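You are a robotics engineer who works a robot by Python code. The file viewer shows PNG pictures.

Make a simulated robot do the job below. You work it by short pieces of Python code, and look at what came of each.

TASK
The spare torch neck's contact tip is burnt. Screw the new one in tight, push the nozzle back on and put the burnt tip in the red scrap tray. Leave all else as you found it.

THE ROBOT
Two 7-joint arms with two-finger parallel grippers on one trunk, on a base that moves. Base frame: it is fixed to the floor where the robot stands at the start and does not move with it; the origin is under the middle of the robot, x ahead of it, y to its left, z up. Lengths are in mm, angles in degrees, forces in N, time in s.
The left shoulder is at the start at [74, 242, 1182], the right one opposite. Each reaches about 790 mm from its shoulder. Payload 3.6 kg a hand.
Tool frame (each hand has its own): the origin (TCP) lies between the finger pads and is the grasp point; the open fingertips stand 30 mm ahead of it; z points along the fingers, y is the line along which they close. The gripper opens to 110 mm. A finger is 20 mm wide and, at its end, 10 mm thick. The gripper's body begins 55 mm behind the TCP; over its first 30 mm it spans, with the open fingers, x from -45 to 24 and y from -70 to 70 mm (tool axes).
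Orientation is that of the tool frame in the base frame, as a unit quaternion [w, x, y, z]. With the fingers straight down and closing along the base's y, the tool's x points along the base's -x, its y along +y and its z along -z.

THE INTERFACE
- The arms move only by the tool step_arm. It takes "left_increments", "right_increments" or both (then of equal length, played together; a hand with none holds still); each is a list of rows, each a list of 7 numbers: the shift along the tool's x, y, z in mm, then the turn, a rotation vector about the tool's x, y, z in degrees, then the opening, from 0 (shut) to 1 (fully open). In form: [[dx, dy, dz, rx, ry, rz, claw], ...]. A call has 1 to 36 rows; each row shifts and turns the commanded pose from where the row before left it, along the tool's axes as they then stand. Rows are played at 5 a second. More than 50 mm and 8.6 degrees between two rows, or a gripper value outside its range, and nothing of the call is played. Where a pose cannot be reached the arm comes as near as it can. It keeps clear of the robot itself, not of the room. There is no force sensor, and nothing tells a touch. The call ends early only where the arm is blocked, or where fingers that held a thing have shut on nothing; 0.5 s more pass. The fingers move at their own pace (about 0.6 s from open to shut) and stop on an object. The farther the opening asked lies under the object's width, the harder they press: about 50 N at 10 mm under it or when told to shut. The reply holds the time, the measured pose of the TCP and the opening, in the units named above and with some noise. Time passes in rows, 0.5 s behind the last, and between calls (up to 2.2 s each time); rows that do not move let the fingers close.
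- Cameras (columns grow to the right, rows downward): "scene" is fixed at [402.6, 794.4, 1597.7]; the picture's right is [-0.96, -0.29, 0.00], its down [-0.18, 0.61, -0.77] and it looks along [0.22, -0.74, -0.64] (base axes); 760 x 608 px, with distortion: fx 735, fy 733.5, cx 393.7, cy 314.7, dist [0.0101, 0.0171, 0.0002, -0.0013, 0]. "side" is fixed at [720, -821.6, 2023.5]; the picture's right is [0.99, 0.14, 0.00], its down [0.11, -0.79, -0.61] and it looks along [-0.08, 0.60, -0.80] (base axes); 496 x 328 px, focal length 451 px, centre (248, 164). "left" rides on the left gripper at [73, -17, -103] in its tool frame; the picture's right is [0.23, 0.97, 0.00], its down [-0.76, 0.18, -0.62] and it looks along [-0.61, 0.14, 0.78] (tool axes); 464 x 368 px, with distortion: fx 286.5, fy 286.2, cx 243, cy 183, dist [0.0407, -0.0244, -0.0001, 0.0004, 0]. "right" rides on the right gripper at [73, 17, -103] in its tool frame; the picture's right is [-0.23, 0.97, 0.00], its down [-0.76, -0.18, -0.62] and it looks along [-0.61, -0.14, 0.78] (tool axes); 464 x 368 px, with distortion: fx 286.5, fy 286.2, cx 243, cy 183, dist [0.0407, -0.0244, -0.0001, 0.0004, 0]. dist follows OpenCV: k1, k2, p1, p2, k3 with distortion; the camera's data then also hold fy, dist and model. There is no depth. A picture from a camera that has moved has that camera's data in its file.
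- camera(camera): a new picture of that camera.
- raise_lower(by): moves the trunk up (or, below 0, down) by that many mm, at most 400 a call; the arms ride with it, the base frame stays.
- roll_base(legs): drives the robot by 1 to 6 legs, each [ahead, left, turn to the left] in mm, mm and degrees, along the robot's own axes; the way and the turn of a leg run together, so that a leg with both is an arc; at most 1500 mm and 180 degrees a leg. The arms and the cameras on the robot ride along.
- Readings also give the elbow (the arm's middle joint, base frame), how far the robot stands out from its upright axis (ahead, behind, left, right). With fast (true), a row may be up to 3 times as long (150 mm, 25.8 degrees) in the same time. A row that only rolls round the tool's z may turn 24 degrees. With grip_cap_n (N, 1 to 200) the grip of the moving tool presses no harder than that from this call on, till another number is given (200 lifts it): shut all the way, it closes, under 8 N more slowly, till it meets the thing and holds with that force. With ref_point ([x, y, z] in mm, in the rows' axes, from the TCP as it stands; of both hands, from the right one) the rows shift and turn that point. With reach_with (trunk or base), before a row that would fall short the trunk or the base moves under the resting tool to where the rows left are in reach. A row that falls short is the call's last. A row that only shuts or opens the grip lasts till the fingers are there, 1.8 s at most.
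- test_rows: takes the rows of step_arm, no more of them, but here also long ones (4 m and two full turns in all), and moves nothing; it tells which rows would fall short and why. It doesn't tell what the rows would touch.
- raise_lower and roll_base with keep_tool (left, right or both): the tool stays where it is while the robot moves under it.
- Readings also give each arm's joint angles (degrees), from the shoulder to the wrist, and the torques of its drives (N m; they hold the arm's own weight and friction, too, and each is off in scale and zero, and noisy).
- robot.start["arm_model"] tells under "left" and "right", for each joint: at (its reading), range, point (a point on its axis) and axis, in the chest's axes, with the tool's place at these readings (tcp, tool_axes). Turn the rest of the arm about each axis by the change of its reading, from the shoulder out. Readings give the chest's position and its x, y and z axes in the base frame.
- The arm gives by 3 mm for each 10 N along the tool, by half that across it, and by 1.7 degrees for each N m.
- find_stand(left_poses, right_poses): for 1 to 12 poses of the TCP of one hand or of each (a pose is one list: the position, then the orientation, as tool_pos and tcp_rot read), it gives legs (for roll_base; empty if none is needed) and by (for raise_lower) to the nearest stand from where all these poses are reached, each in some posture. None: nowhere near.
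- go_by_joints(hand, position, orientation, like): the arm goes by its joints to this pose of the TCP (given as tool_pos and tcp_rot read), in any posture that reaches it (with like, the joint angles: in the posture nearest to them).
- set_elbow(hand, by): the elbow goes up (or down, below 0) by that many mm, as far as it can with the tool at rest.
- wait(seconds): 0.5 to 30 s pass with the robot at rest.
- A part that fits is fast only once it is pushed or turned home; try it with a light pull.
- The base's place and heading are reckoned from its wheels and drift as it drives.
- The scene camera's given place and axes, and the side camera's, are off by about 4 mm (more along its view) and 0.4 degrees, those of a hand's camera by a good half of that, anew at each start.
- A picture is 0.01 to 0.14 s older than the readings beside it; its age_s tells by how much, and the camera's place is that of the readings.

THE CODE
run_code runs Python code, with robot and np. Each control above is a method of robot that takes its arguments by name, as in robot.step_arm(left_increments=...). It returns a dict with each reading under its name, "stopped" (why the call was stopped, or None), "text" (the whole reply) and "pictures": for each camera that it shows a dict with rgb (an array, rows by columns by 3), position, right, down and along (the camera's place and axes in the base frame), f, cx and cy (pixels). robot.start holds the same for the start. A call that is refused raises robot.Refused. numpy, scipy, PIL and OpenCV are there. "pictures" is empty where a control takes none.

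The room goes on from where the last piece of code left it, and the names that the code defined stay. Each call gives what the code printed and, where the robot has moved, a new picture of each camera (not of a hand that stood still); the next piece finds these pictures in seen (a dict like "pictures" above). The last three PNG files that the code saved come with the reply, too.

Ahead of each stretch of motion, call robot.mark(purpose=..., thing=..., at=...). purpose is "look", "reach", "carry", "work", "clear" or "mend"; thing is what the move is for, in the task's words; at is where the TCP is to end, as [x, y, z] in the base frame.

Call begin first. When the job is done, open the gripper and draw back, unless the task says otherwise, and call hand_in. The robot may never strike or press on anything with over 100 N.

Request:
begin()

```text
The code runs in /workdir/runs/start0.
time_s: 0.0
left_tool_pos: [449.9, 150.8, 1203.9]
left_tcp_rot: [0.0, 0.0, 1.0, -0.001]
left_width: 110.1
left_joint angles: [135.0, 33.8, -99.4, 96.9, 162.5, -120.8, 104.1]
left_joint torques: [12.52, -1.68, 6.31, -2.28, -0.11, 0.2, 0.07]
left_elbow: [298.5, 390.5, 1342.0]
right_tool_pos: [331.3, -244.0, 1230.7]
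right_tcp_rot: [0.0, 0.001, 1.0, -0.001]
right_width: 110.0
right_joint angles: [133.4, 56.6, -80.4, 120.0, -110.0, 145.6, -165.6]
right_joint torques: [8.93, -2.96, 4.86, -3.41, 0.0, 0.07, -0.1]
right_elbow: [232.8, -486.4, 1297.8]
trunk travel left (down, up): [-298.0, 465.0]
robot x, y, heading: [5.0, -1.6, -0.1]
stands out: [506.0, 270.0, 459.0, 553.0]
chest position: [54.9, -0.8, 1184.8]
chest axes: [[0.9887, 0.0, -0.15], [0.0, 1.0, 0.0001], [0.15, -0.0001, 0.9887]]
at 0 s; pictures: scene, right, left, side
```

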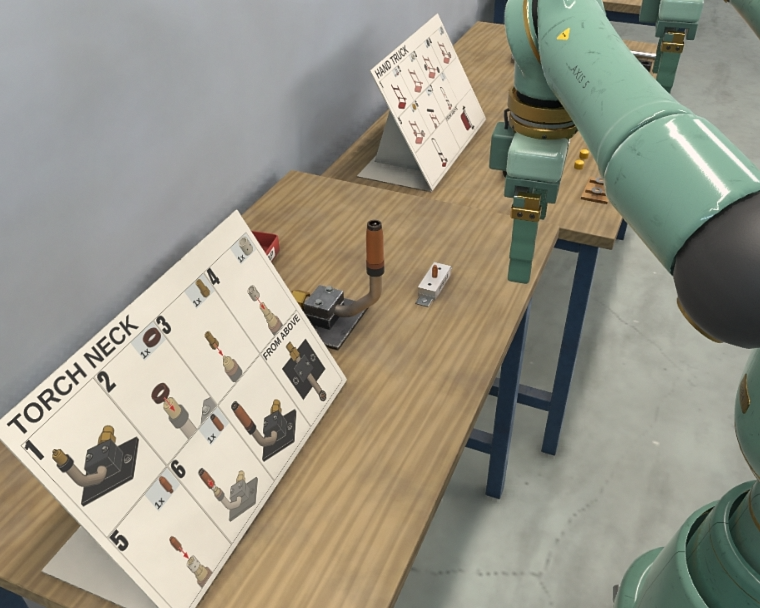

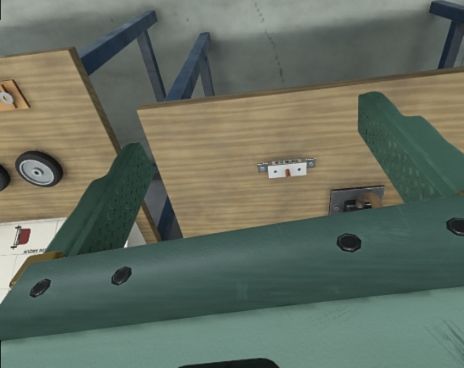

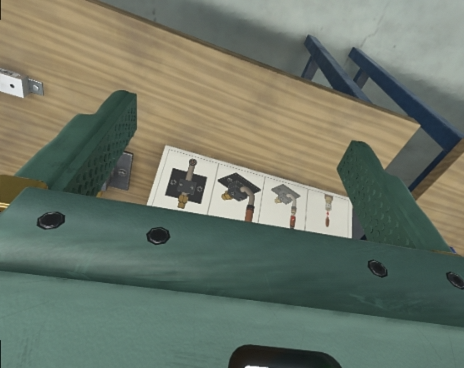

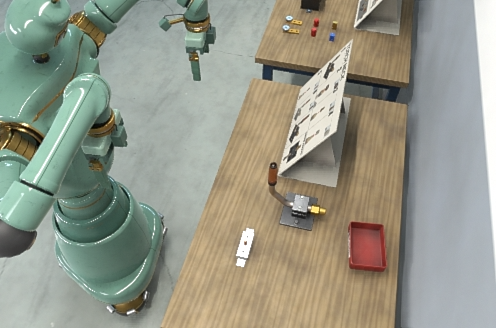

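```python
from PIL import Image
import cv2
S=robot.start
print(S.keys())
print(S['text'])
P=S['pictures']
for k,v in P.items():
    print(k,{a:(b if a!='rgb' else b.shape) for a,b in v.items()})
def crop(p,box,s,name):
    im=Image.fromarray(p['rgb'] if isinstance(p,dict) else p).crop(box)
    im=im.resize((int(im.width*s),int(im.height*s)),Image.BICUBIC); im.save(name)
crop(P['scene'],(0,190,360,608),3,'a.png')
crop(P['scene'],(270,200,470,360),6,'b.png')
crop(P['side'],(220,140,400,290),6,'c.png')
print(S['arm_model'])
```

```text
dict_keys(['stopped', 'text', 'time_s', 'left_tool_pos', 'left_tcp_rot', 'left_width', 'left_joint angles', 'left_joint torques', 'left_elbow', 'right_tool_pos', 'right_tcp_rot', 'right_width', 'right_joint angles', 'right_joint torques', 'right_elbow', 'trunk travel left (down, up)', 'robot x, y, heading', 'stands out', 'chest position', 'chest axes', 'pictures', 'arm_model'])
time_s: 0.0
left_tool_pos: [449.9, 150.8, 1203.9]
left_tcp_rot: [0.0, 0.0, 1.0, -0.001]
left_width: 110.1
left_joint angles: [135.0, 33.8, -99.4, 96.9, 162.5, -120.8, 104.1]
left_joint torques: [12.52, -1.68, 6.31, -2.28, -0.11, 0.2, 0.07]
left_elbow: [298.5, 390.5, 1342.0]
right_tool_pos: [331.3, -244.0, 1230.7]
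right_tcp_rot: [0.0, 0.001, 1.0, -0.001]
right_width: 110.0
right_joint angles: [133.4, 56.6, -80.4, 120.0, -110.0, 145.6, -165.6]
right_joint torques: [8.93, -2.96, 4.86, -3.41, 0.0, 0.07, -0.1]
right_elbow: [232.8, -486.4, 1297.8]
trunk travel left (down, up): [-298.0, 465.0]
robot x, y, heading: [5.0, -1.6, -0.1]
stands out: [506.0, 270.0, 459.0, 553.0]
chest position: [54.9, -0.8, 1184.8]
chest axes: [[0.9887, 0.0, -0.15], [0.0, 1.0, 0.0001], [0.15, -0.0001, 0.9887]]
scene {'position': array([ 402.6,  794.4, 1597.7]), 'right': array([-0.9575, -0.2883,  0.    ]), 'down': array([-0.1831,  0.608 , -0.7725]), 'along': array([ 0.2227, -0.7397, -0.635 ]), 'f': 735.0, 'cx': 393.7, 'cy': 314.7, 'fy': 733.5, 'dist': array([ 0.0101,  0.0171,  0.0002, -0.0013,  0.    ]), 'model': 'radial', 'age_s': 0.035, 'rgb': (608, 760, 3)}
right {'position': array([ 258.7, -225.6, 1333.3]), 'right': array([ 2.277e-01,  9.738e-01, -3.000e-04]), 'down': array([ 0.7615, -0.1779,  0.6231]), 'along': array([ 0.6067, -0.1422, -0.7821]), 'f': 286.5, 'cx': 243.0, 'cy': 183.0, 'fy': 286.2, 'dist': array([ 0.0407, -0.0244, -0.0001,  0.0004,  0.    ]), 'model': 'radial', 'age_s': 0.038, 'rgb': (368, 464, 3)}
left {'position': array([ 377.5,  133.9, 1307. ]), 'right': array([-2.275e-01,  9.738e-01,  1.000e-04]), 'down': array([0.7623, 0.178 , 0.6223]), 'along': array([ 0.606 ,  0.1416, -0.7828]), 'f': 286.5, 'cx': 243.0, 'cy': 183.0, 'fy': 286.2, 'dist': array([ 0.0407, -0.0244, -0.0001,  0.0004,  0.    ]), 'model': 'radial', 'age_s': 0.035, 'rgb': (368, 464, 3)}
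side {'position': array([ 720. , -821.6, 2023.5]), 'right': array([0.9902, 0.1394, 0.    ]), 'down': array([ 0.1108, -0.7875, -0.6062]), 'along': array([-0.0845,  0.6003, -0.7953]), 'f': 450.6, 'cx': 248.0, 'cy': 164.0, 'age_s': 0.048, 'rgb': (328, 496, 3)}
{'left': {'at': [135.02, 33.79, -99.39, 96.86, 162.54, -120.81, 104.1], 'range': [[-66.0, 170.0], [-23.0, 147.0], [-147.0, 147.0], [2.0, 144.0], [-164.0, 164.0], [-164.0, 164.0], [-172.0, 172.0]], 'point': [[19.4, 173.7, 0.2], [19.4, 241.8, 0.2], [74.3, 293.8, 55.2], [217.3, 391.4, 191.6], [275.6, 323.5, 228.1], [359.7, 151.1, 267.5], [367.9, 151.1, 213.1]], 'axis': [[0.0, -1.0, 0.0001], [-0.7077, 0.0, 0.7065], [-0.5872, -0.5562, -0.5881], [0.6341, 0.1355, -0.7613], [-0.4294, 0.8805, -0.201], [-0.9056, 0.2104, 0.3681], [-0.1504, 0.0002, 0.9886]], 'slides': [False, False, False, False, False, False, False], 'tcp': [388.2, 151.0, 79.6], 'tool_axes': [[-0.9886, -0.0008, -0.1503], [-0.0007, 1.0, -0.0004], [0.1504, -0.0002, -0.9886]]}, 'right': {'at': [133.39, 56.62, -80.38, 120.03, -110.0, 145.59, -165.57], 'range': [[-66.0, 170.0], [-23.0, 147.0], [-147.0, 147.0], [2.0, 144.0], [-164.0, 164.0], [-164.0, 164.0], [-172.0, 172.0]], 'point': [[19.4, -173.6, 0.2], [19.4, -241.6, 0.2], [56.8, -319.8, 35.6], [158.1, -486.4, 138.2], [195.4, -417.7, 195.2], [238.2, -243.9, 274.7], [246.4, -243.9, 220.3]], 'axis': [[0.0, -1.0, 0.0001], [0.6873, 0.0, -0.7263], [0.3996, -0.8351, 0.3782], [-0.779, -0.0919, 0.6203], [0.2184, 0.8875, 0.4057], [-0.1383, 0.8385, -0.527], [0.1502, -0.0001, -0.9887]], 'slides': [False, False, False, False, False, False, False], 'tcp': [266.7, -244.0, 86.8], 'tool_axes': [[-0.9887, -0.0001, -0.1502], [-0.0001, 1.0, -0.0001], [0.1502, -0.0001, -0.9887]]}}
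at 0 s; pictures: a.png, b.png, c.png
```

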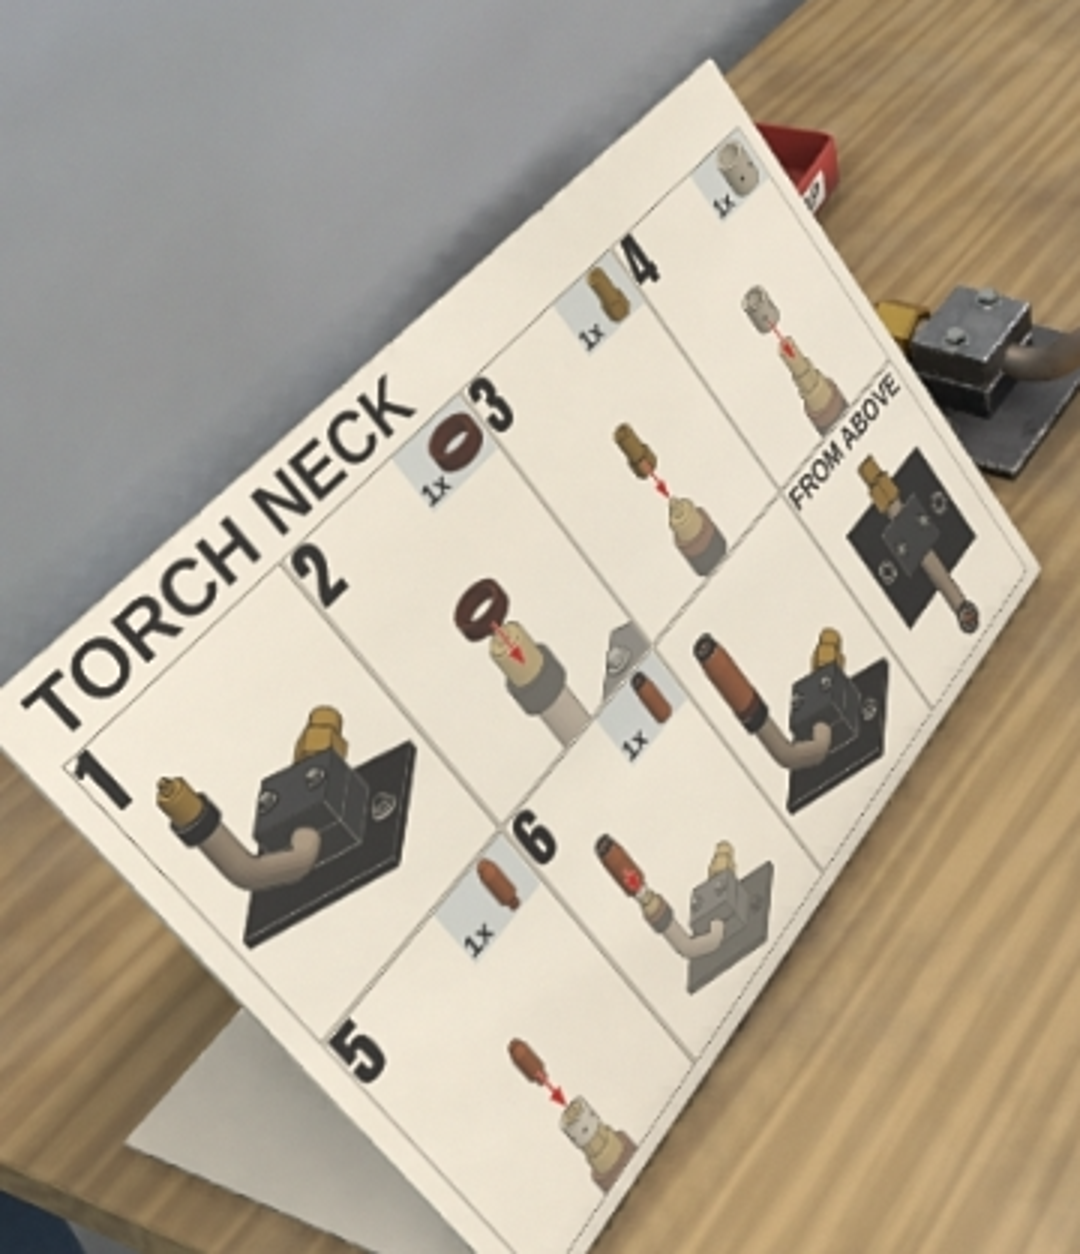

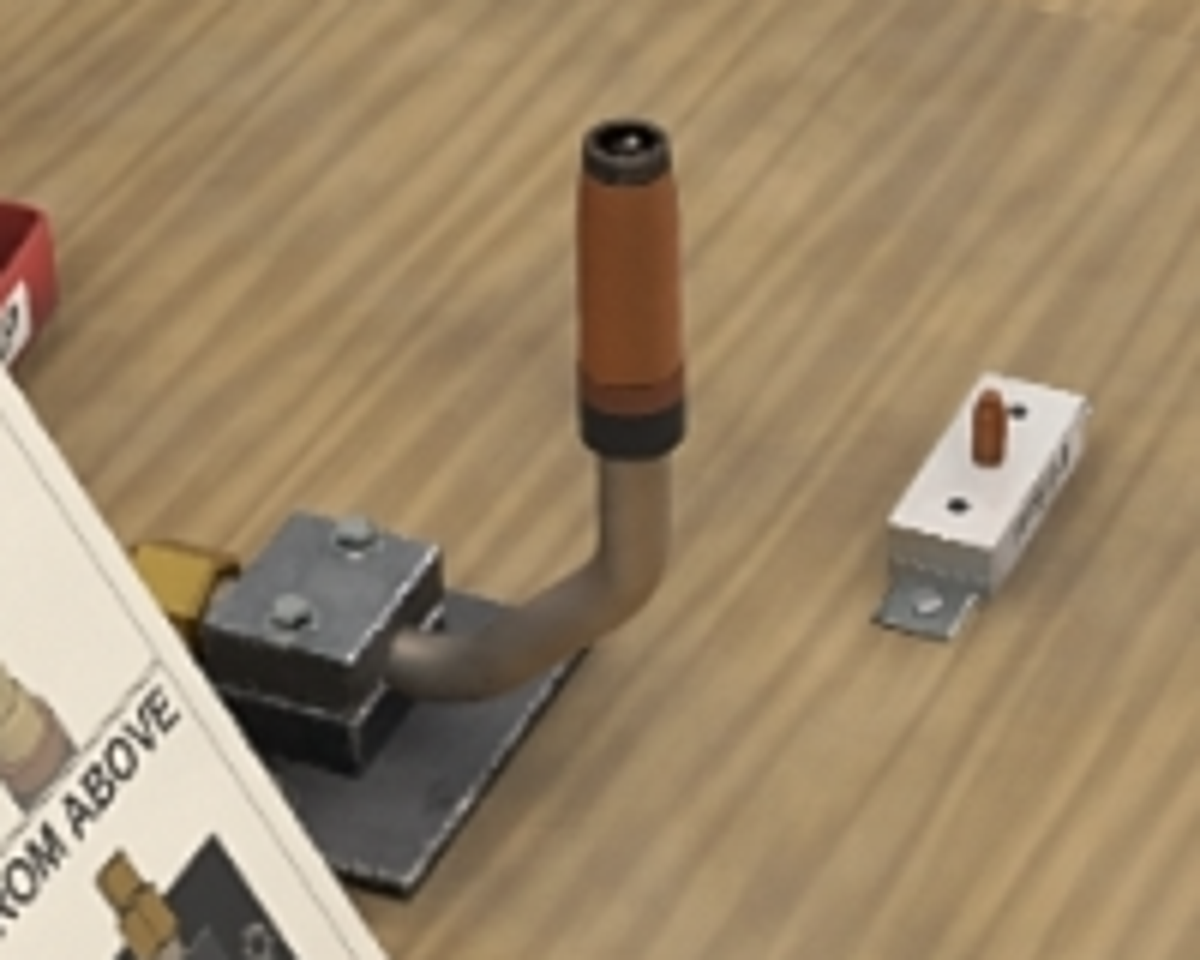

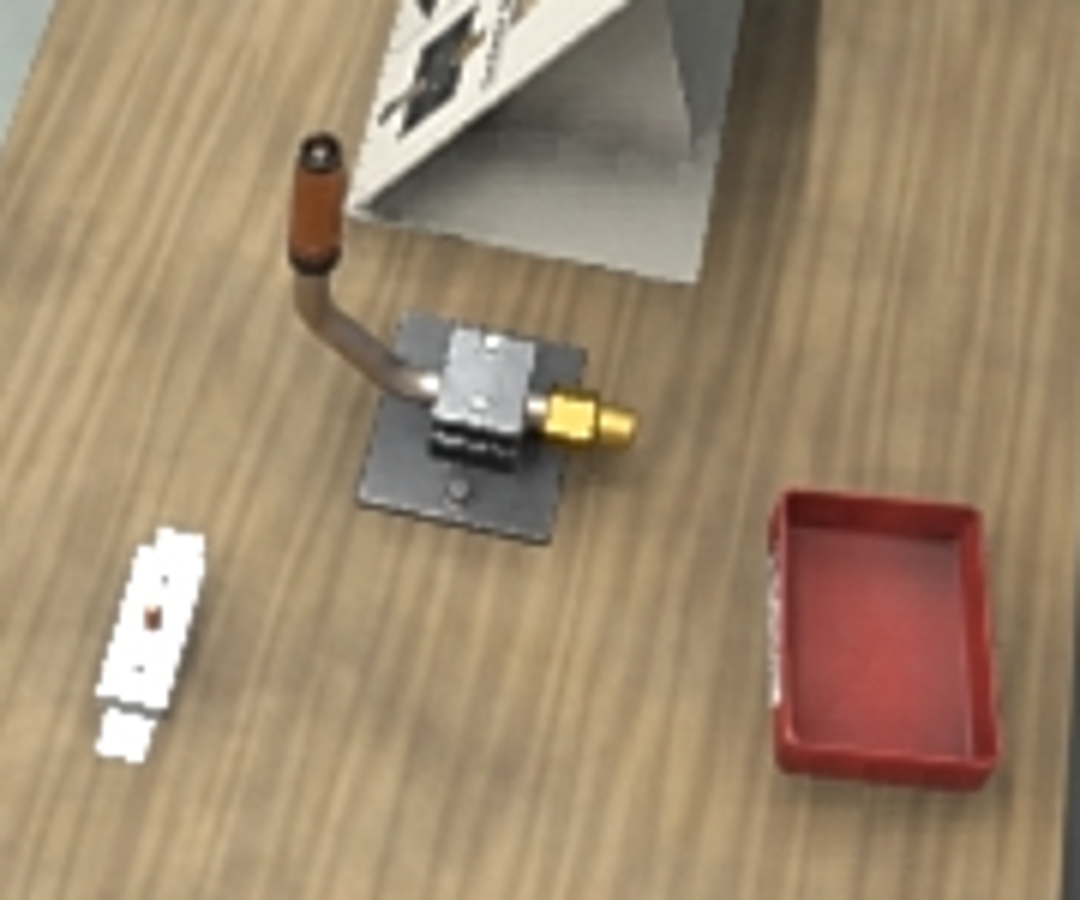

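```python
from scipy.spatial.transform import Rotation as Rot
from scipy.optimize import least_squares
np.set_printoptions(precision=2,suppress=True,linewidth=150)
def KD(p):
    K=np.array([[p['f'],0,p['cx']],[0,p.get('fy',p['f']),p['cy']],[0,0,1.]]); D=np.array(p.get('dist',np.zeros(5)),float)
    return K,D
def Rc(p): return np.array([p['right'],p['down'],p['along']],float)
def ray(p,uv):
    K,D=KD(p)
    n=cv2.undistortPoints(np.array([[uv]],float),K,D)[0,0]
    d=Rc(p).T@np.array([n[0],n[1],1.]); return np.array(p['position'],float),d/np.linalg.norm(d)
def proj(p,X):
    K,D=KD(p); X=np.atleast_2d(np.array(X,float))
    Xc=(X-p['position'])@Rc(p).T
    uv,_=cv2.projectPoints(Xc,np.zeros(3),np.zeros(3),K,D); uv=uv[:,0]
    return uv[0] if len(uv)==1 else uv
def tri(obs):
    A=np.zeros((3,3));b=np.zeros(3)
    rs=[ray(p,uv) for p,uv in obs]
    for o,d in rs:
        M=np.eye(3)-np.outer(d,d);A+=M;b+=M@o
    X=np.linalg.solve(A,b)
    return X,[round(float(np.linalg.norm(np.cross(X-o,d))),2) for o,d in rs]
def onz(p,uv,z):
    o,d=ray(p,uv); return o+d*(z-o[2])/d[2]
def avg(cam,n=6):
    ps=[robot.camera(camera=cam)['pictures'][cam] for i in range(n)]
    p=dict(ps[-1]); p['rgb']=np.mean([q['rgb'].astype(float) for q in ps],0).round().astype(np.uint8)
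    for k in ['position','right','down','along']: p[k]=np.mean([q[k] for q in ps],0)
    return p
A0={c:avg(c,5) for c in ['scene','side','right','left']}
crop(A0['right'],(240,140,400,230),7,'a.png')
crop(A0['scene'],(340,205,470,325),8,'b.png')
crop(A0['left'],(140,130,370,250),5,'c.png')
print(robot.camera(camera='side')['text'])
sc,sd,rt,lf=[A0[c] for c in ['scene','side','right','left']]
print('nozzle top',tri([(sc,(270+627/6-.5,200+140/6-.5)),(sd,(220+320/6-.5,140+150/6-.5))]))
print('tip top',tri([(sc,(270+990/6-.5,200+395/6-.5)),(sd,(220+153/6-.5,140+607/6-.5))]))
print('plate corner',tri([(sc,(270+410/6-.5,200+885/6-.5)),(sd,(220+405/6-.5,140+312/6-.5))]))
```

```text
taken
nozzle top (array([ 686.1 ,  -61.07, 1027.94]), [3.52, 3.52])
tip top (array([ 629.8 , -217.06,  857.92]), [3.61, 3.61])
plate corner (array([733.49,  -6.53, 822.42]), [2.08, 2.08])
at 0 s; pictures: a.png, b.png, c.png
```

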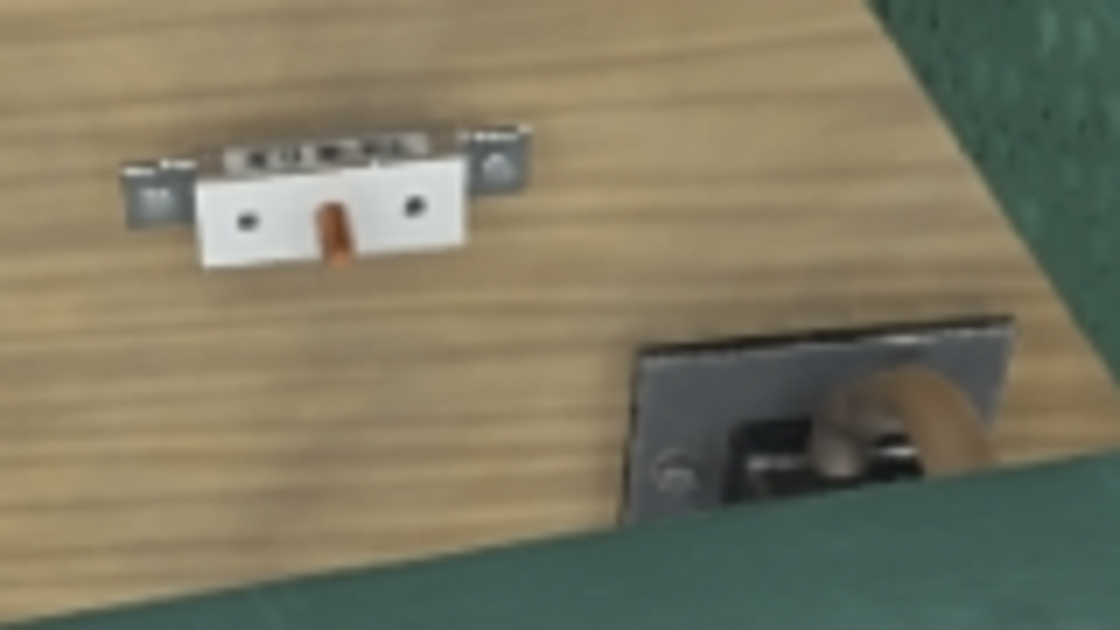

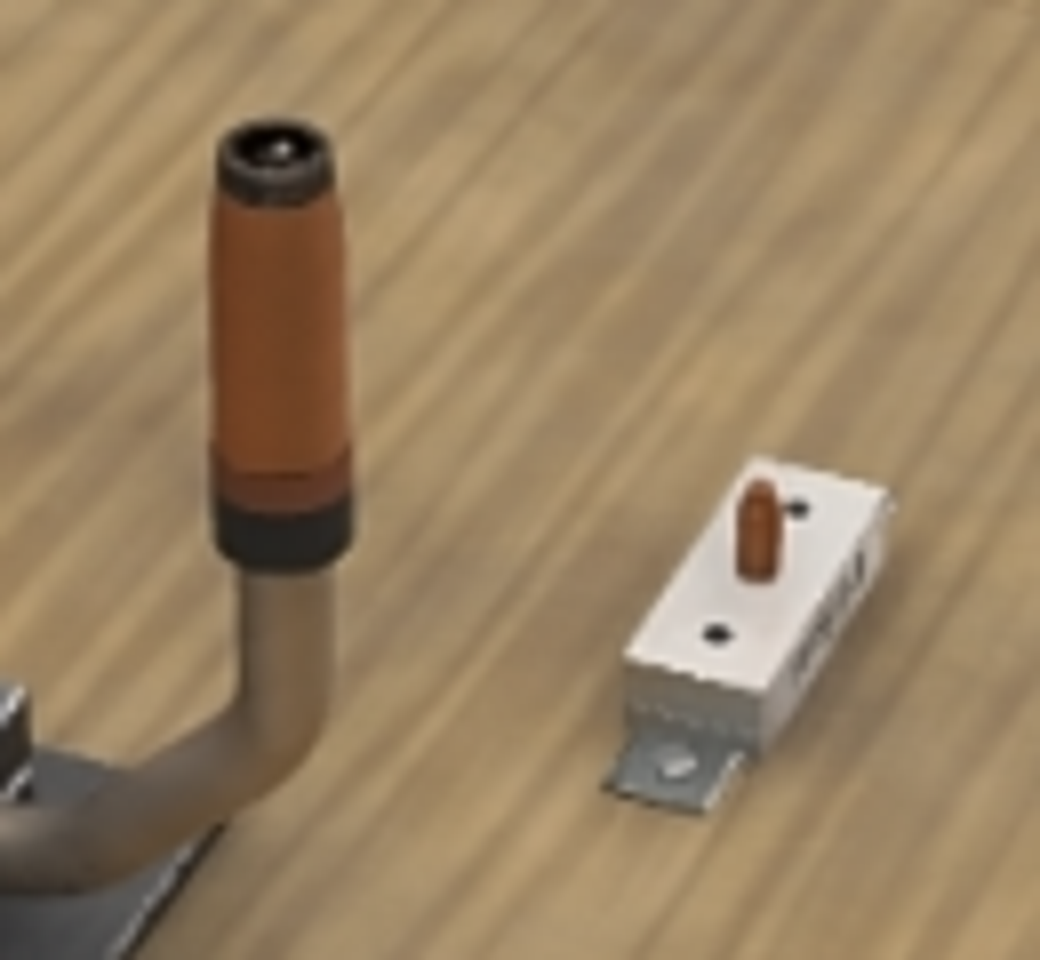

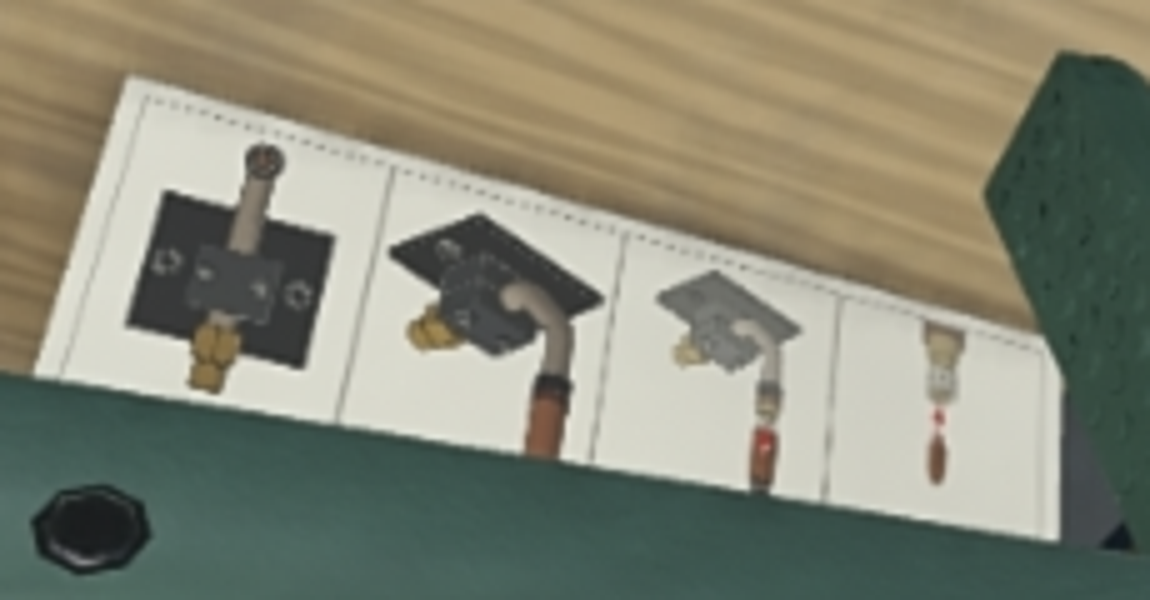

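```python
def c2(box,s,x,y): return (box[0]+x/s-.5,box[1]+y/s-.5)
bs=(340,205);br=(240,140);bd=(220,140)
pts={
'hole+y':[(sc,c2(bs,8,717,634)),(rt,c2(br,7,415,206)),(sd,c2(bd,6,164,580))],
'hole-y':[(sc,c2(bs,8,797,509)),(rt,c2(br,7,247,220)),(sd,c2(bd,6,140,668))],
'tiptop':[(sc,c2(bs,8,762,485)),(rt,c2(br,7,341,260)),(sd,c2(bd,6,153,607))],
'screw+y':[(sc,c2(bs,8,677,763)),(rt,c2(br,7,497,166))],
'plate fl':[(sc,c2((270,200),6,410,885)),(rt,c2(br,7,1016,325)),(sd,c2(bd,6,405,312))],
'plate fr':[(rt,c2(br,7,638,358)),(sd,c2(bd,6,358,497))],
'sign low':[(sc,(346.5,380)),(sd,c2(bd,6,345,212)),(lf,c2((140,130),5,128,75))],
'sign top':[(sc,(236.5,209.5)),(sd,(344,81))],
'bench corner -y':[(rt,(137.5,110)),(sc,(560,223))],
'bench corner +y':[(lf,(421,124)),(sd,(251,80))],
}
for k,v in pts.items(): print(k,*tri(v), tri(v[:2]))
for uv in [(137.5,110),(300,89),(463,70)]: print('edge rt',onz(rt,uv,817))
for uv in [(251,80),(200,222),(162,327)]: print('edge sd',onz(sd,uv,817))
for xy in [(783,490),(982,507),(1000,765),(778,748)]: print('tray',onz(sd,c2(bd,6,*xy),850))
print('tray corner',tri([(sd,c2(bd,6,780,748)),(sc,c2((270,200),6,48,208))]))
for uv in [(163,230),(160,270),(140,305),(110,312)]: print('base',onz(sd,uv,200),onz(sd,uv,50))
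dn=[0,0,1,0]
print(robot.find_stand(left_poses=[[686,-61,1000]+dn,[686,-61,1110]+dn,[630,-217,865]+dn],right_poses=[[686,-61,1030]+dn,[686,-61,1100]+dn])['text'])
print(robot.find_stand(left_poses=[[686,-61,1000]+dn,[686,-61,1110]+dn,[630,-217,865]+dn],right_poses=[[686,-61,1030]+dn,[686,-61,1100]+dn,[960,-180,860]+dn])['text'])
crop(sd,(0,0,496,328),2.5,'a.png')
```

```text
hole+y [ 631.99 -191.08  837.3 ] [3.6, 1.07, 4.19] (array([ 635.38, -191.51,  835.16]), [0.5, 0.5])
hole-y [ 626.64 -240.69  837.2 ] [3.63, 1.32, 3.53] (array([ 630.1 , -242.33,  834.07]), [0.79, 0.79])
tiptop [ 630.04 -216.95  859.07] [2.96, 1.21, 3.94] (array([ 632.71, -216.59,  858.07]), [0.36, 0.36])
screw+y [ 636.78 -164.17  820.33] [0.23, 0.23] (array([ 636.78, -164.17,  820.33]), [0.23, 0.23])
plate fl [733.98  -6.8  823.34] [1.76, 1.4, 2.64] (array([735.89,  -6.39, 822.77]), [0.39, 0.39])
plate fr [ 717.73 -126.88  828.59] [0.02, 0.02] (array([ 717.73, -126.88,  828.59]), [0.02, 0.02])
sign low [695.75  54.5  820.02] [3.8, 2.81, 2.8] (array([695.8 ,  56.76, 819.8 ]), [2.83, 2.83])
sign top [ 824.06  138.75 1156.35] [32.28, 32.28] (array([ 824.06,  138.75, 1156.35]), [32.28, 32.28])
bench corner -y [ 441.75 -473.95  820.95] [2.8, 2.8] (array([ 441.75, -473.95,  820.95]), [2.8, 2.8])
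bench corner +y [545.75 514.4  809.21] [3.51, 3.51] (array([545.75, 514.4 , 809.21]), [3.51, 3.51])
edge rt [ 440.27 -474.66  817.  ]
edge rt [ 469.82 -168.77  817.  ]
edge rt [502.21 107.93 817.  ]
edge sd [545.71 501.15 817.  ]
edge sd [ 477.25 -152.84  817.  ]
edge sd [ 442.44 -478.14  817.  ]
tray [ 926.8 -105.9  850. ]
tray [1024.47 -101.9   850.  ]
tray [1027.18 -239.75  850.  ]
tray [ 924.97 -245.56  850.  ]
tray corner (array([ 932.44, -241.74,  847.76]), [6.35, 6.35])
base [193.92 124.41 200.  ] [150.65 202.23  50.  ]
base [230.41 -67.58 200.  ] [190.14  -5.56  50.  ]
base [ 188.38 -228.32  200.  ] [ 144.65 -179.52   50.  ]
base [  75.68 -273.39  200.  ] [  22.68 -228.3    50.  ]
legs: [[225.0, -75.0, 0.0]]
by: -100.0
legs: [[375.0, -75.0, 0.0]]
by: 0.0
at 0 s; pictures: scene, side, a.png
```

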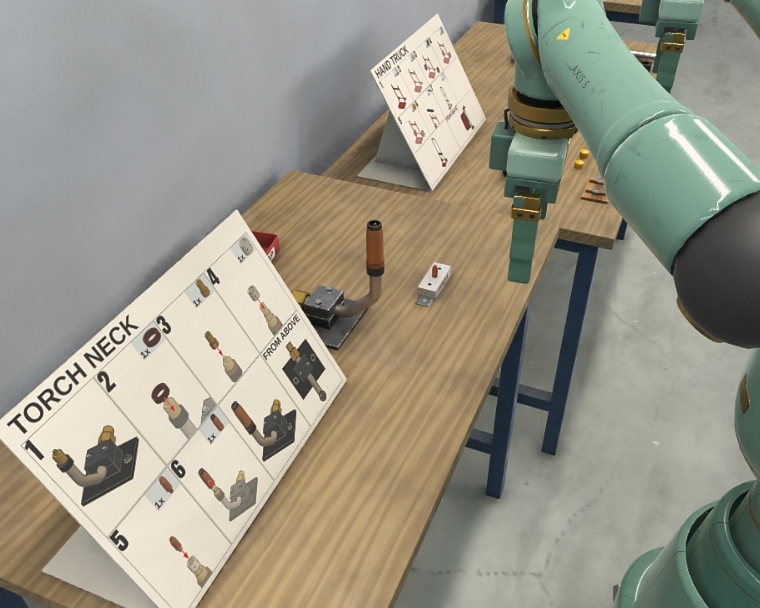

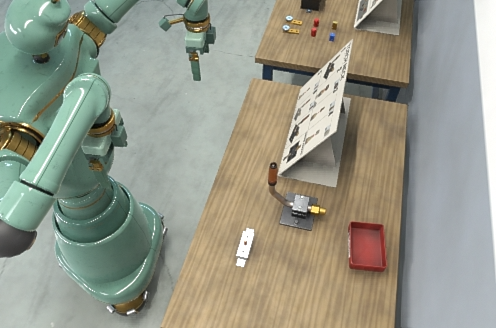

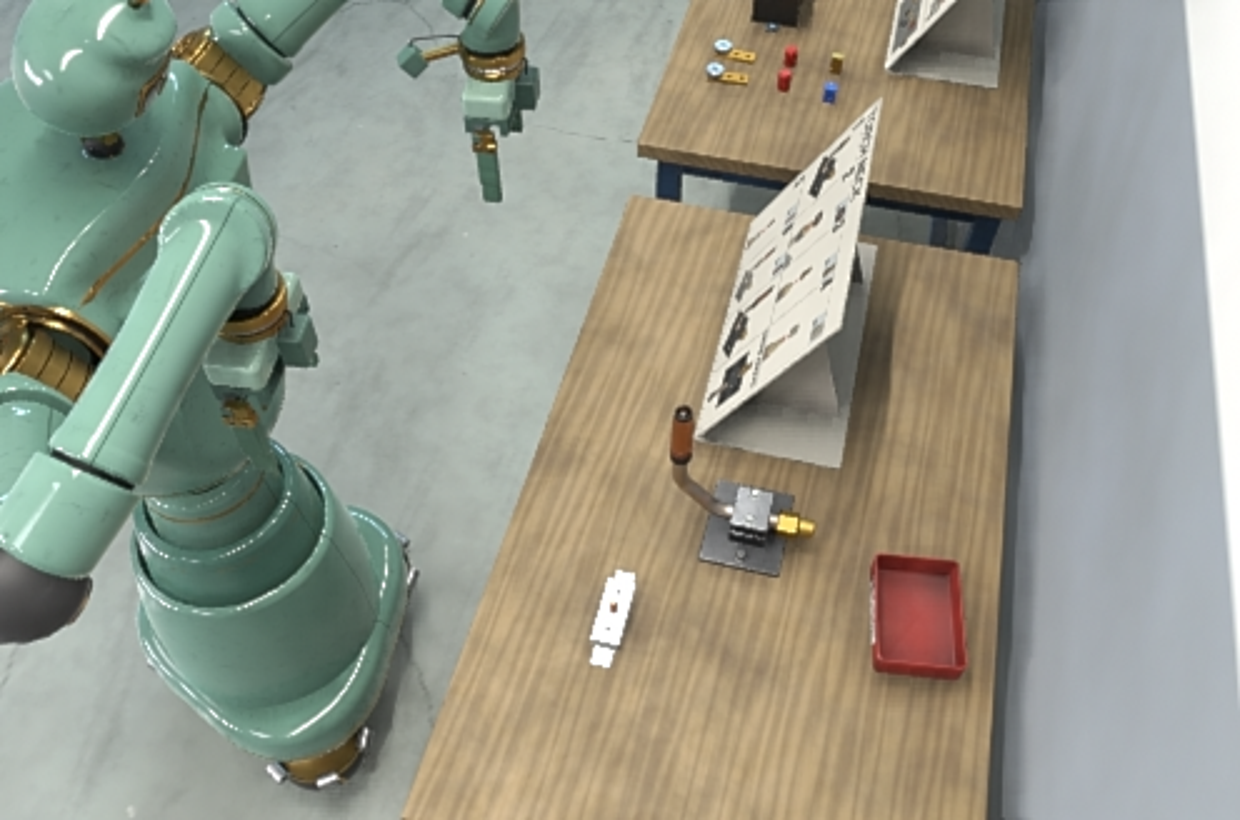

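```python
for uv in [(735,400),(738,360),(745,440),(700,510),(620,590)]:
    o,d=ray(sc,uv); print(uv,[o+d*(y-o[1])/d[1] for y in (0,80)])
print('sign top',tri([(sc,(236.5,209.5)),(sd,(841/2.5,328/2.5))]))
AM=S['arm_model']
def fk(hand,q,full=False):
    m=AM[hand]; R=np.eye(3); t=np.zeros(3); pts=[]
    for i in range(7):
        a=np.array(m['axis'][i]);a=a/np.linalg.norm(a);p=np.array(m['point'][i])
        pts.append(R@p+t)
        Ri=Rot.from_rotvec(a*np.radians(q[i]-m['at'][i])).as_matrix()
        t=R@(p-Ri@p)+t; R=R@Ri
    T=R@np.array(m['tcp'])+t; Rt=R@np.array(m['tool_axes']).T
    return (T,Rt,pts) if full else (T,Rt)
def chest(r): return np.array(r['chest position']),np.array(r['chest axes']).T
cp,cR=chest(S)
for h in ['left','right']:
    T,Rt=fk(h,S[h+'_joint angles']); print(cp+cR@T,cR@Rt)
def Rdown(yaw,pitch=0):  # yaw about base z (CCW from above)
    return Rot.from_euler('z',yaw,degrees=True).as_matrix()@Rot.from_euler('y',-pitch,degrees=True).as_matrix()@np.diag([-1.,1,-1])
def ik(hand,pos,R,q0,cp,cR):
    rg=np.array(AM[hand]['range']); q0=np.clip(np.array(q0,float),rg[:,0]+1,rg[:,1]-1)
    def f(q):
        T,Rt=fk(hand,q)
        return np.r_[cp+cR@T-pos, 200*Rot.from_matrix(cR@Rt@R.T).as_rotvec(),0.02*(q-q0)]
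    s=least_squares(f,q0,bounds=(rg[:,0],rg[:,1]))
    _,_,pts=fk(hand,s.x,True)
    return s.x,round(np.linalg.norm(s.fun[:6]),1),cp+cR@pts[3]
for sh in [(200,-100,0),(240,-100,0)]:
    c=cp+np.array(sh)
    print(sh)
    q=S['left_joint angles']
    for pos,R in [([688,-61,1100],Rdown(0)),([688,-61,1010],Rdown(0)),([590,40,870],Rdown(0)),([632,-217,870],Rdown(0)),([688,-61,1060],Rdown(0))]:
        q,e,el=ik('left',np.array(pos),R,q,c,cR); print(' L',pos,q.round(),e,el.round())
    q=S['right_joint angles']
    for pos,R in [([688,-61,1100],Rdown(-90)),([688,-61,1030],Rdown(-90)),([800,-250,1000],Rdown(-30,20)),([965,-185,855],Rdown(0,45))]:
        q,e,el=ik('right',np.array(pos),R,q,c,cR); print(' R',pos,q.round(),e,el.round())
```

```text
(735, 400) [array([162.62,   0.  , 880.71]), array([186.78,  80.  , 952.92])]
(738, 360) [array([178.14,   0.  , 949.95]), array([ 200.75,   80.  , 1015.19])]
(745, 440) [array([130.2 ,   0.  , 810.58]), array([157.63,  80.  , 889.84])]
(700, 510) [array([147.44,   0.  , 641.79]), array([173.14,  80.  , 738.05])]
(620, 590) [array([217.28,   0.  , 375.69]), array([235.94,  80.  , 498.75])]
sign top (array([ 848.77,   39.32, 1080.12]), [1.13, 1.13])
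[ 450.64  150.27 1205.02] [[-1. -0.  0.]
 [-0.  1.  0.]
 [-0.  0. -1.]]
[ 331.67 -244.77 1230.64] [[-1. -0. -0.]
 [-0.  1. -0.]
 [ 0. -0. -1.]]
(200, -100, 0)
 L [688, -61, 1100] [ 120.   16.  -99.   88.  144. -107.  104.] 0.0 [ 563.  200. 1289.]
 L [688, -61, 1010] [ 110.   17. -101.   91.  131.  -98.  103.] 0.0 [ 576.  204. 1236.]
 L [590, 40, 870] [  94.   38. -109.  119.  101.  -87.  110.] 0.0 [ 536.  310. 1151.]
 L [632, -217, 870] [  90.  -10. -103.   72.  112.  -92.  111.] 0.0 [ 571.   58. 1128.]
 L [688, -61, 1060] [ 112.   17.  -96.   90.  137. -107.  106.] 0.0 [ 573.  205. 1251.]
 R [688, -61, 1100] [ 100.    0.  -71.   75. -147.  139.  -69.] 0.0 [ 586. -317. 1201.]
 R [688, -61, 1030] [  91.    1.  -72.   78. -150.  133.  -65.] 0.0 [ 585. -322. 1150.]
 R [800, -250, 1000] [  97.   25.  -88.   84. -148.  110. -127.] 0.0 [ 569. -448. 1173.]
 R [965, -185, 855] [  79.  -10.  -83.   11. -143.   38. -149.] 6.1 [ 560. -262. 1082.]
(240, -100, 0)
 L [688, -61, 1100] [ 122.   19.  -99.   98.  144. -104.  110.] 0.0 [ 596.  213. 1298.]
 L [688, -61, 1010] [ 111.   19. -102.  101.  130.  -96.  110.] 0.0 [ 612.  215. 1243.]
 L [590, 40, 870] [  94.   39. -111.  128.   97.  -88.  118.] 0.0 [ 573.  315. 1150.]
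 L [632, -217, 870] [  90.   -9. -103.   81.  110.  -92.  119.] 0.0 [ 613.   64. 1129.]
 L [688, -61, 1060] [ 113.   19.  -95.  100.  137. -106.  113.] 0.0 [ 609.  217. 1255.]
 R [688, -61, 1100] [  97.    1.  -68.   86. -152.  146.  -66.] 0.0 [ 627. -324. 1185.]
 R [688, -61, 1030] [  87.    3.  -70.   89. -156.  140.  -62.] 0.0 [ 623. -329. 1132.]
 R [800, -250, 1000] [  95.   29.  -85.   95. -152.  117. -124.] 0.0 [ 600. -469. 1165.]
 R [965, -185, 855] [  77.    7.  -87.   47. -162.   55. -132.] 0.0 [ 606. -350. 1067.]
at 0 s; pictures: none, as the robot has not moved
```

```python
robot.mark(purpose='reach',thing='nozzle',at=[670,26,1204])
r=robot.roll_base(legs=[[220,-125,0]])
print(r['text'])
```

```text
time_s: 3.6
left_tool_pos: [672.6, 26.2, 1205.5]
left_tcp_rot: [-0.001, -0.001, 1.0, -0.001]
left_width: 110.1
left_joint angles: [135.0, 33.8, -99.4, 96.9, 162.5, -120.8, 104.1]
left_joint torques: [12.55, -1.08, 6.52, -2.21, 0.06, 0.1, 0.09]
left_elbow: [518.6, 263.8, 1343.5]
right_tool_pos: [555.4, -367.8, 1229.2]
right_tcp_rot: [-0.001, 0.0, 1.0, -0.001]
right_width: 110.0
right_joint angles: [133.4, 56.6, -80.4, 120.0, -110.0, 145.6, -165.6]
right_joint torques: [9.14, -3.4, 4.85, -3.44, 0.0, 0.15, -0.13]
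right_elbow: [457.1, -609.1, 1297.3]
trunk travel left (down, up): [-298.0, 465.0]
robot x, y, heading: [220.3, -123.2, -0.1]
stands out: [507.0, 302.0, 459.0, 553.0]
chest position: [277.5, -124.5, 1184.6]
chest axes: [[0.9886, 0.0015, -0.1504], [-0.0015, 1.0, 0.0003], [0.1504, 0.0, 0.9886]]
at 4 s; pictures: scene, right, left, side
```

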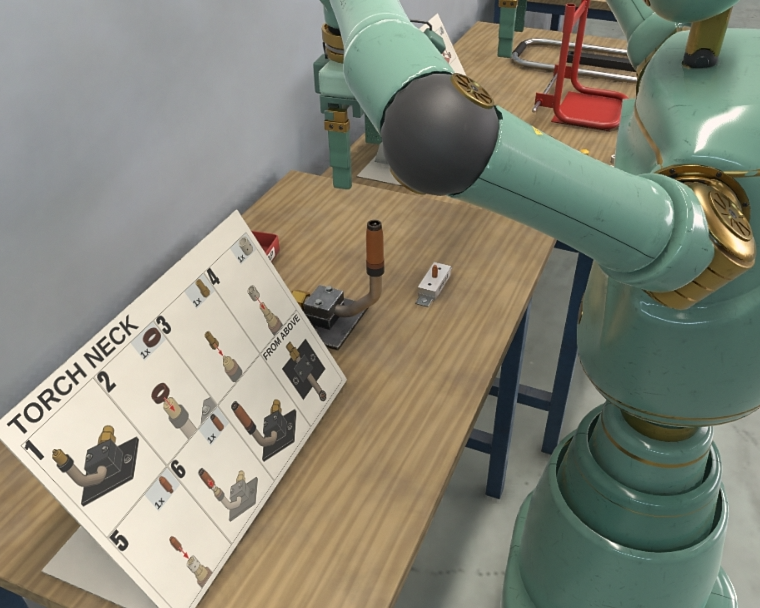

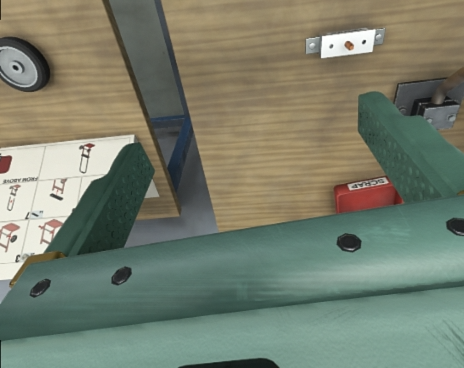

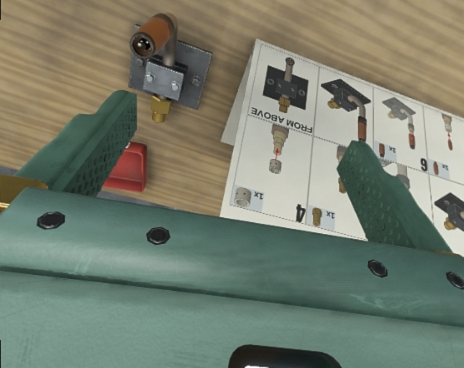

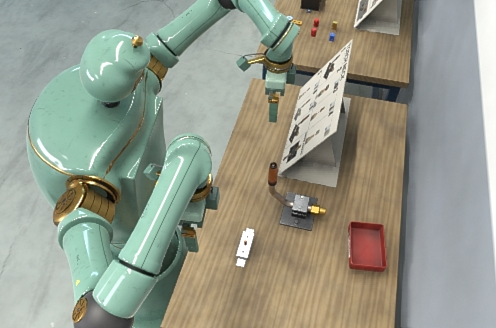

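```python
ps=[robot.camera(camera='left') for i in range(8)]
print(ps[0].keys())
print(np.array([p['pictures']['left']['position'] for p in ps]))
print(np.array([p['pictures']['left']['along'] for p in ps])*1000)
A1={c:avg(c,8) for c in ['scene','side','right','left']}
crop(A1['left'],(110,0,230,130),8,'a.png')
crop(A1['right'],(294,10,464,140),7,'b.png')
crop(A1['left'],(210,30,464,240),4.5,'c.png')
```

```text
dict_keys(['stopped', 'text', 'taken', 'pictures'])
[[ 600.1    8.8 1307.1]
 [ 600.1    8.8 1307.1]
 [ 600.1    8.8 1307.1]
 [ 600.1    8.8 1307.1]
 [ 600.1    8.8 1307.1]
 [ 600.1    8.8 1307.1]
 [ 600.1    8.8 1307.1]
 [ 600.1    8.8 1307.1]]
[[ 605.8  141.6 -783. ]
 [ 605.8  141.6 -783. ]
 [ 605.8  141.6 -783. ]
 [ 605.8  141.6 -783. ]
 [ 605.8  141.6 -783. ]
 [ 605.8  141.6 -783. ]
 [ 605.8  141.6 -783. ]
 [ 605.8  141.6 -783. ]]
at 4 s; pictures: a.png, b.png, c.png
```

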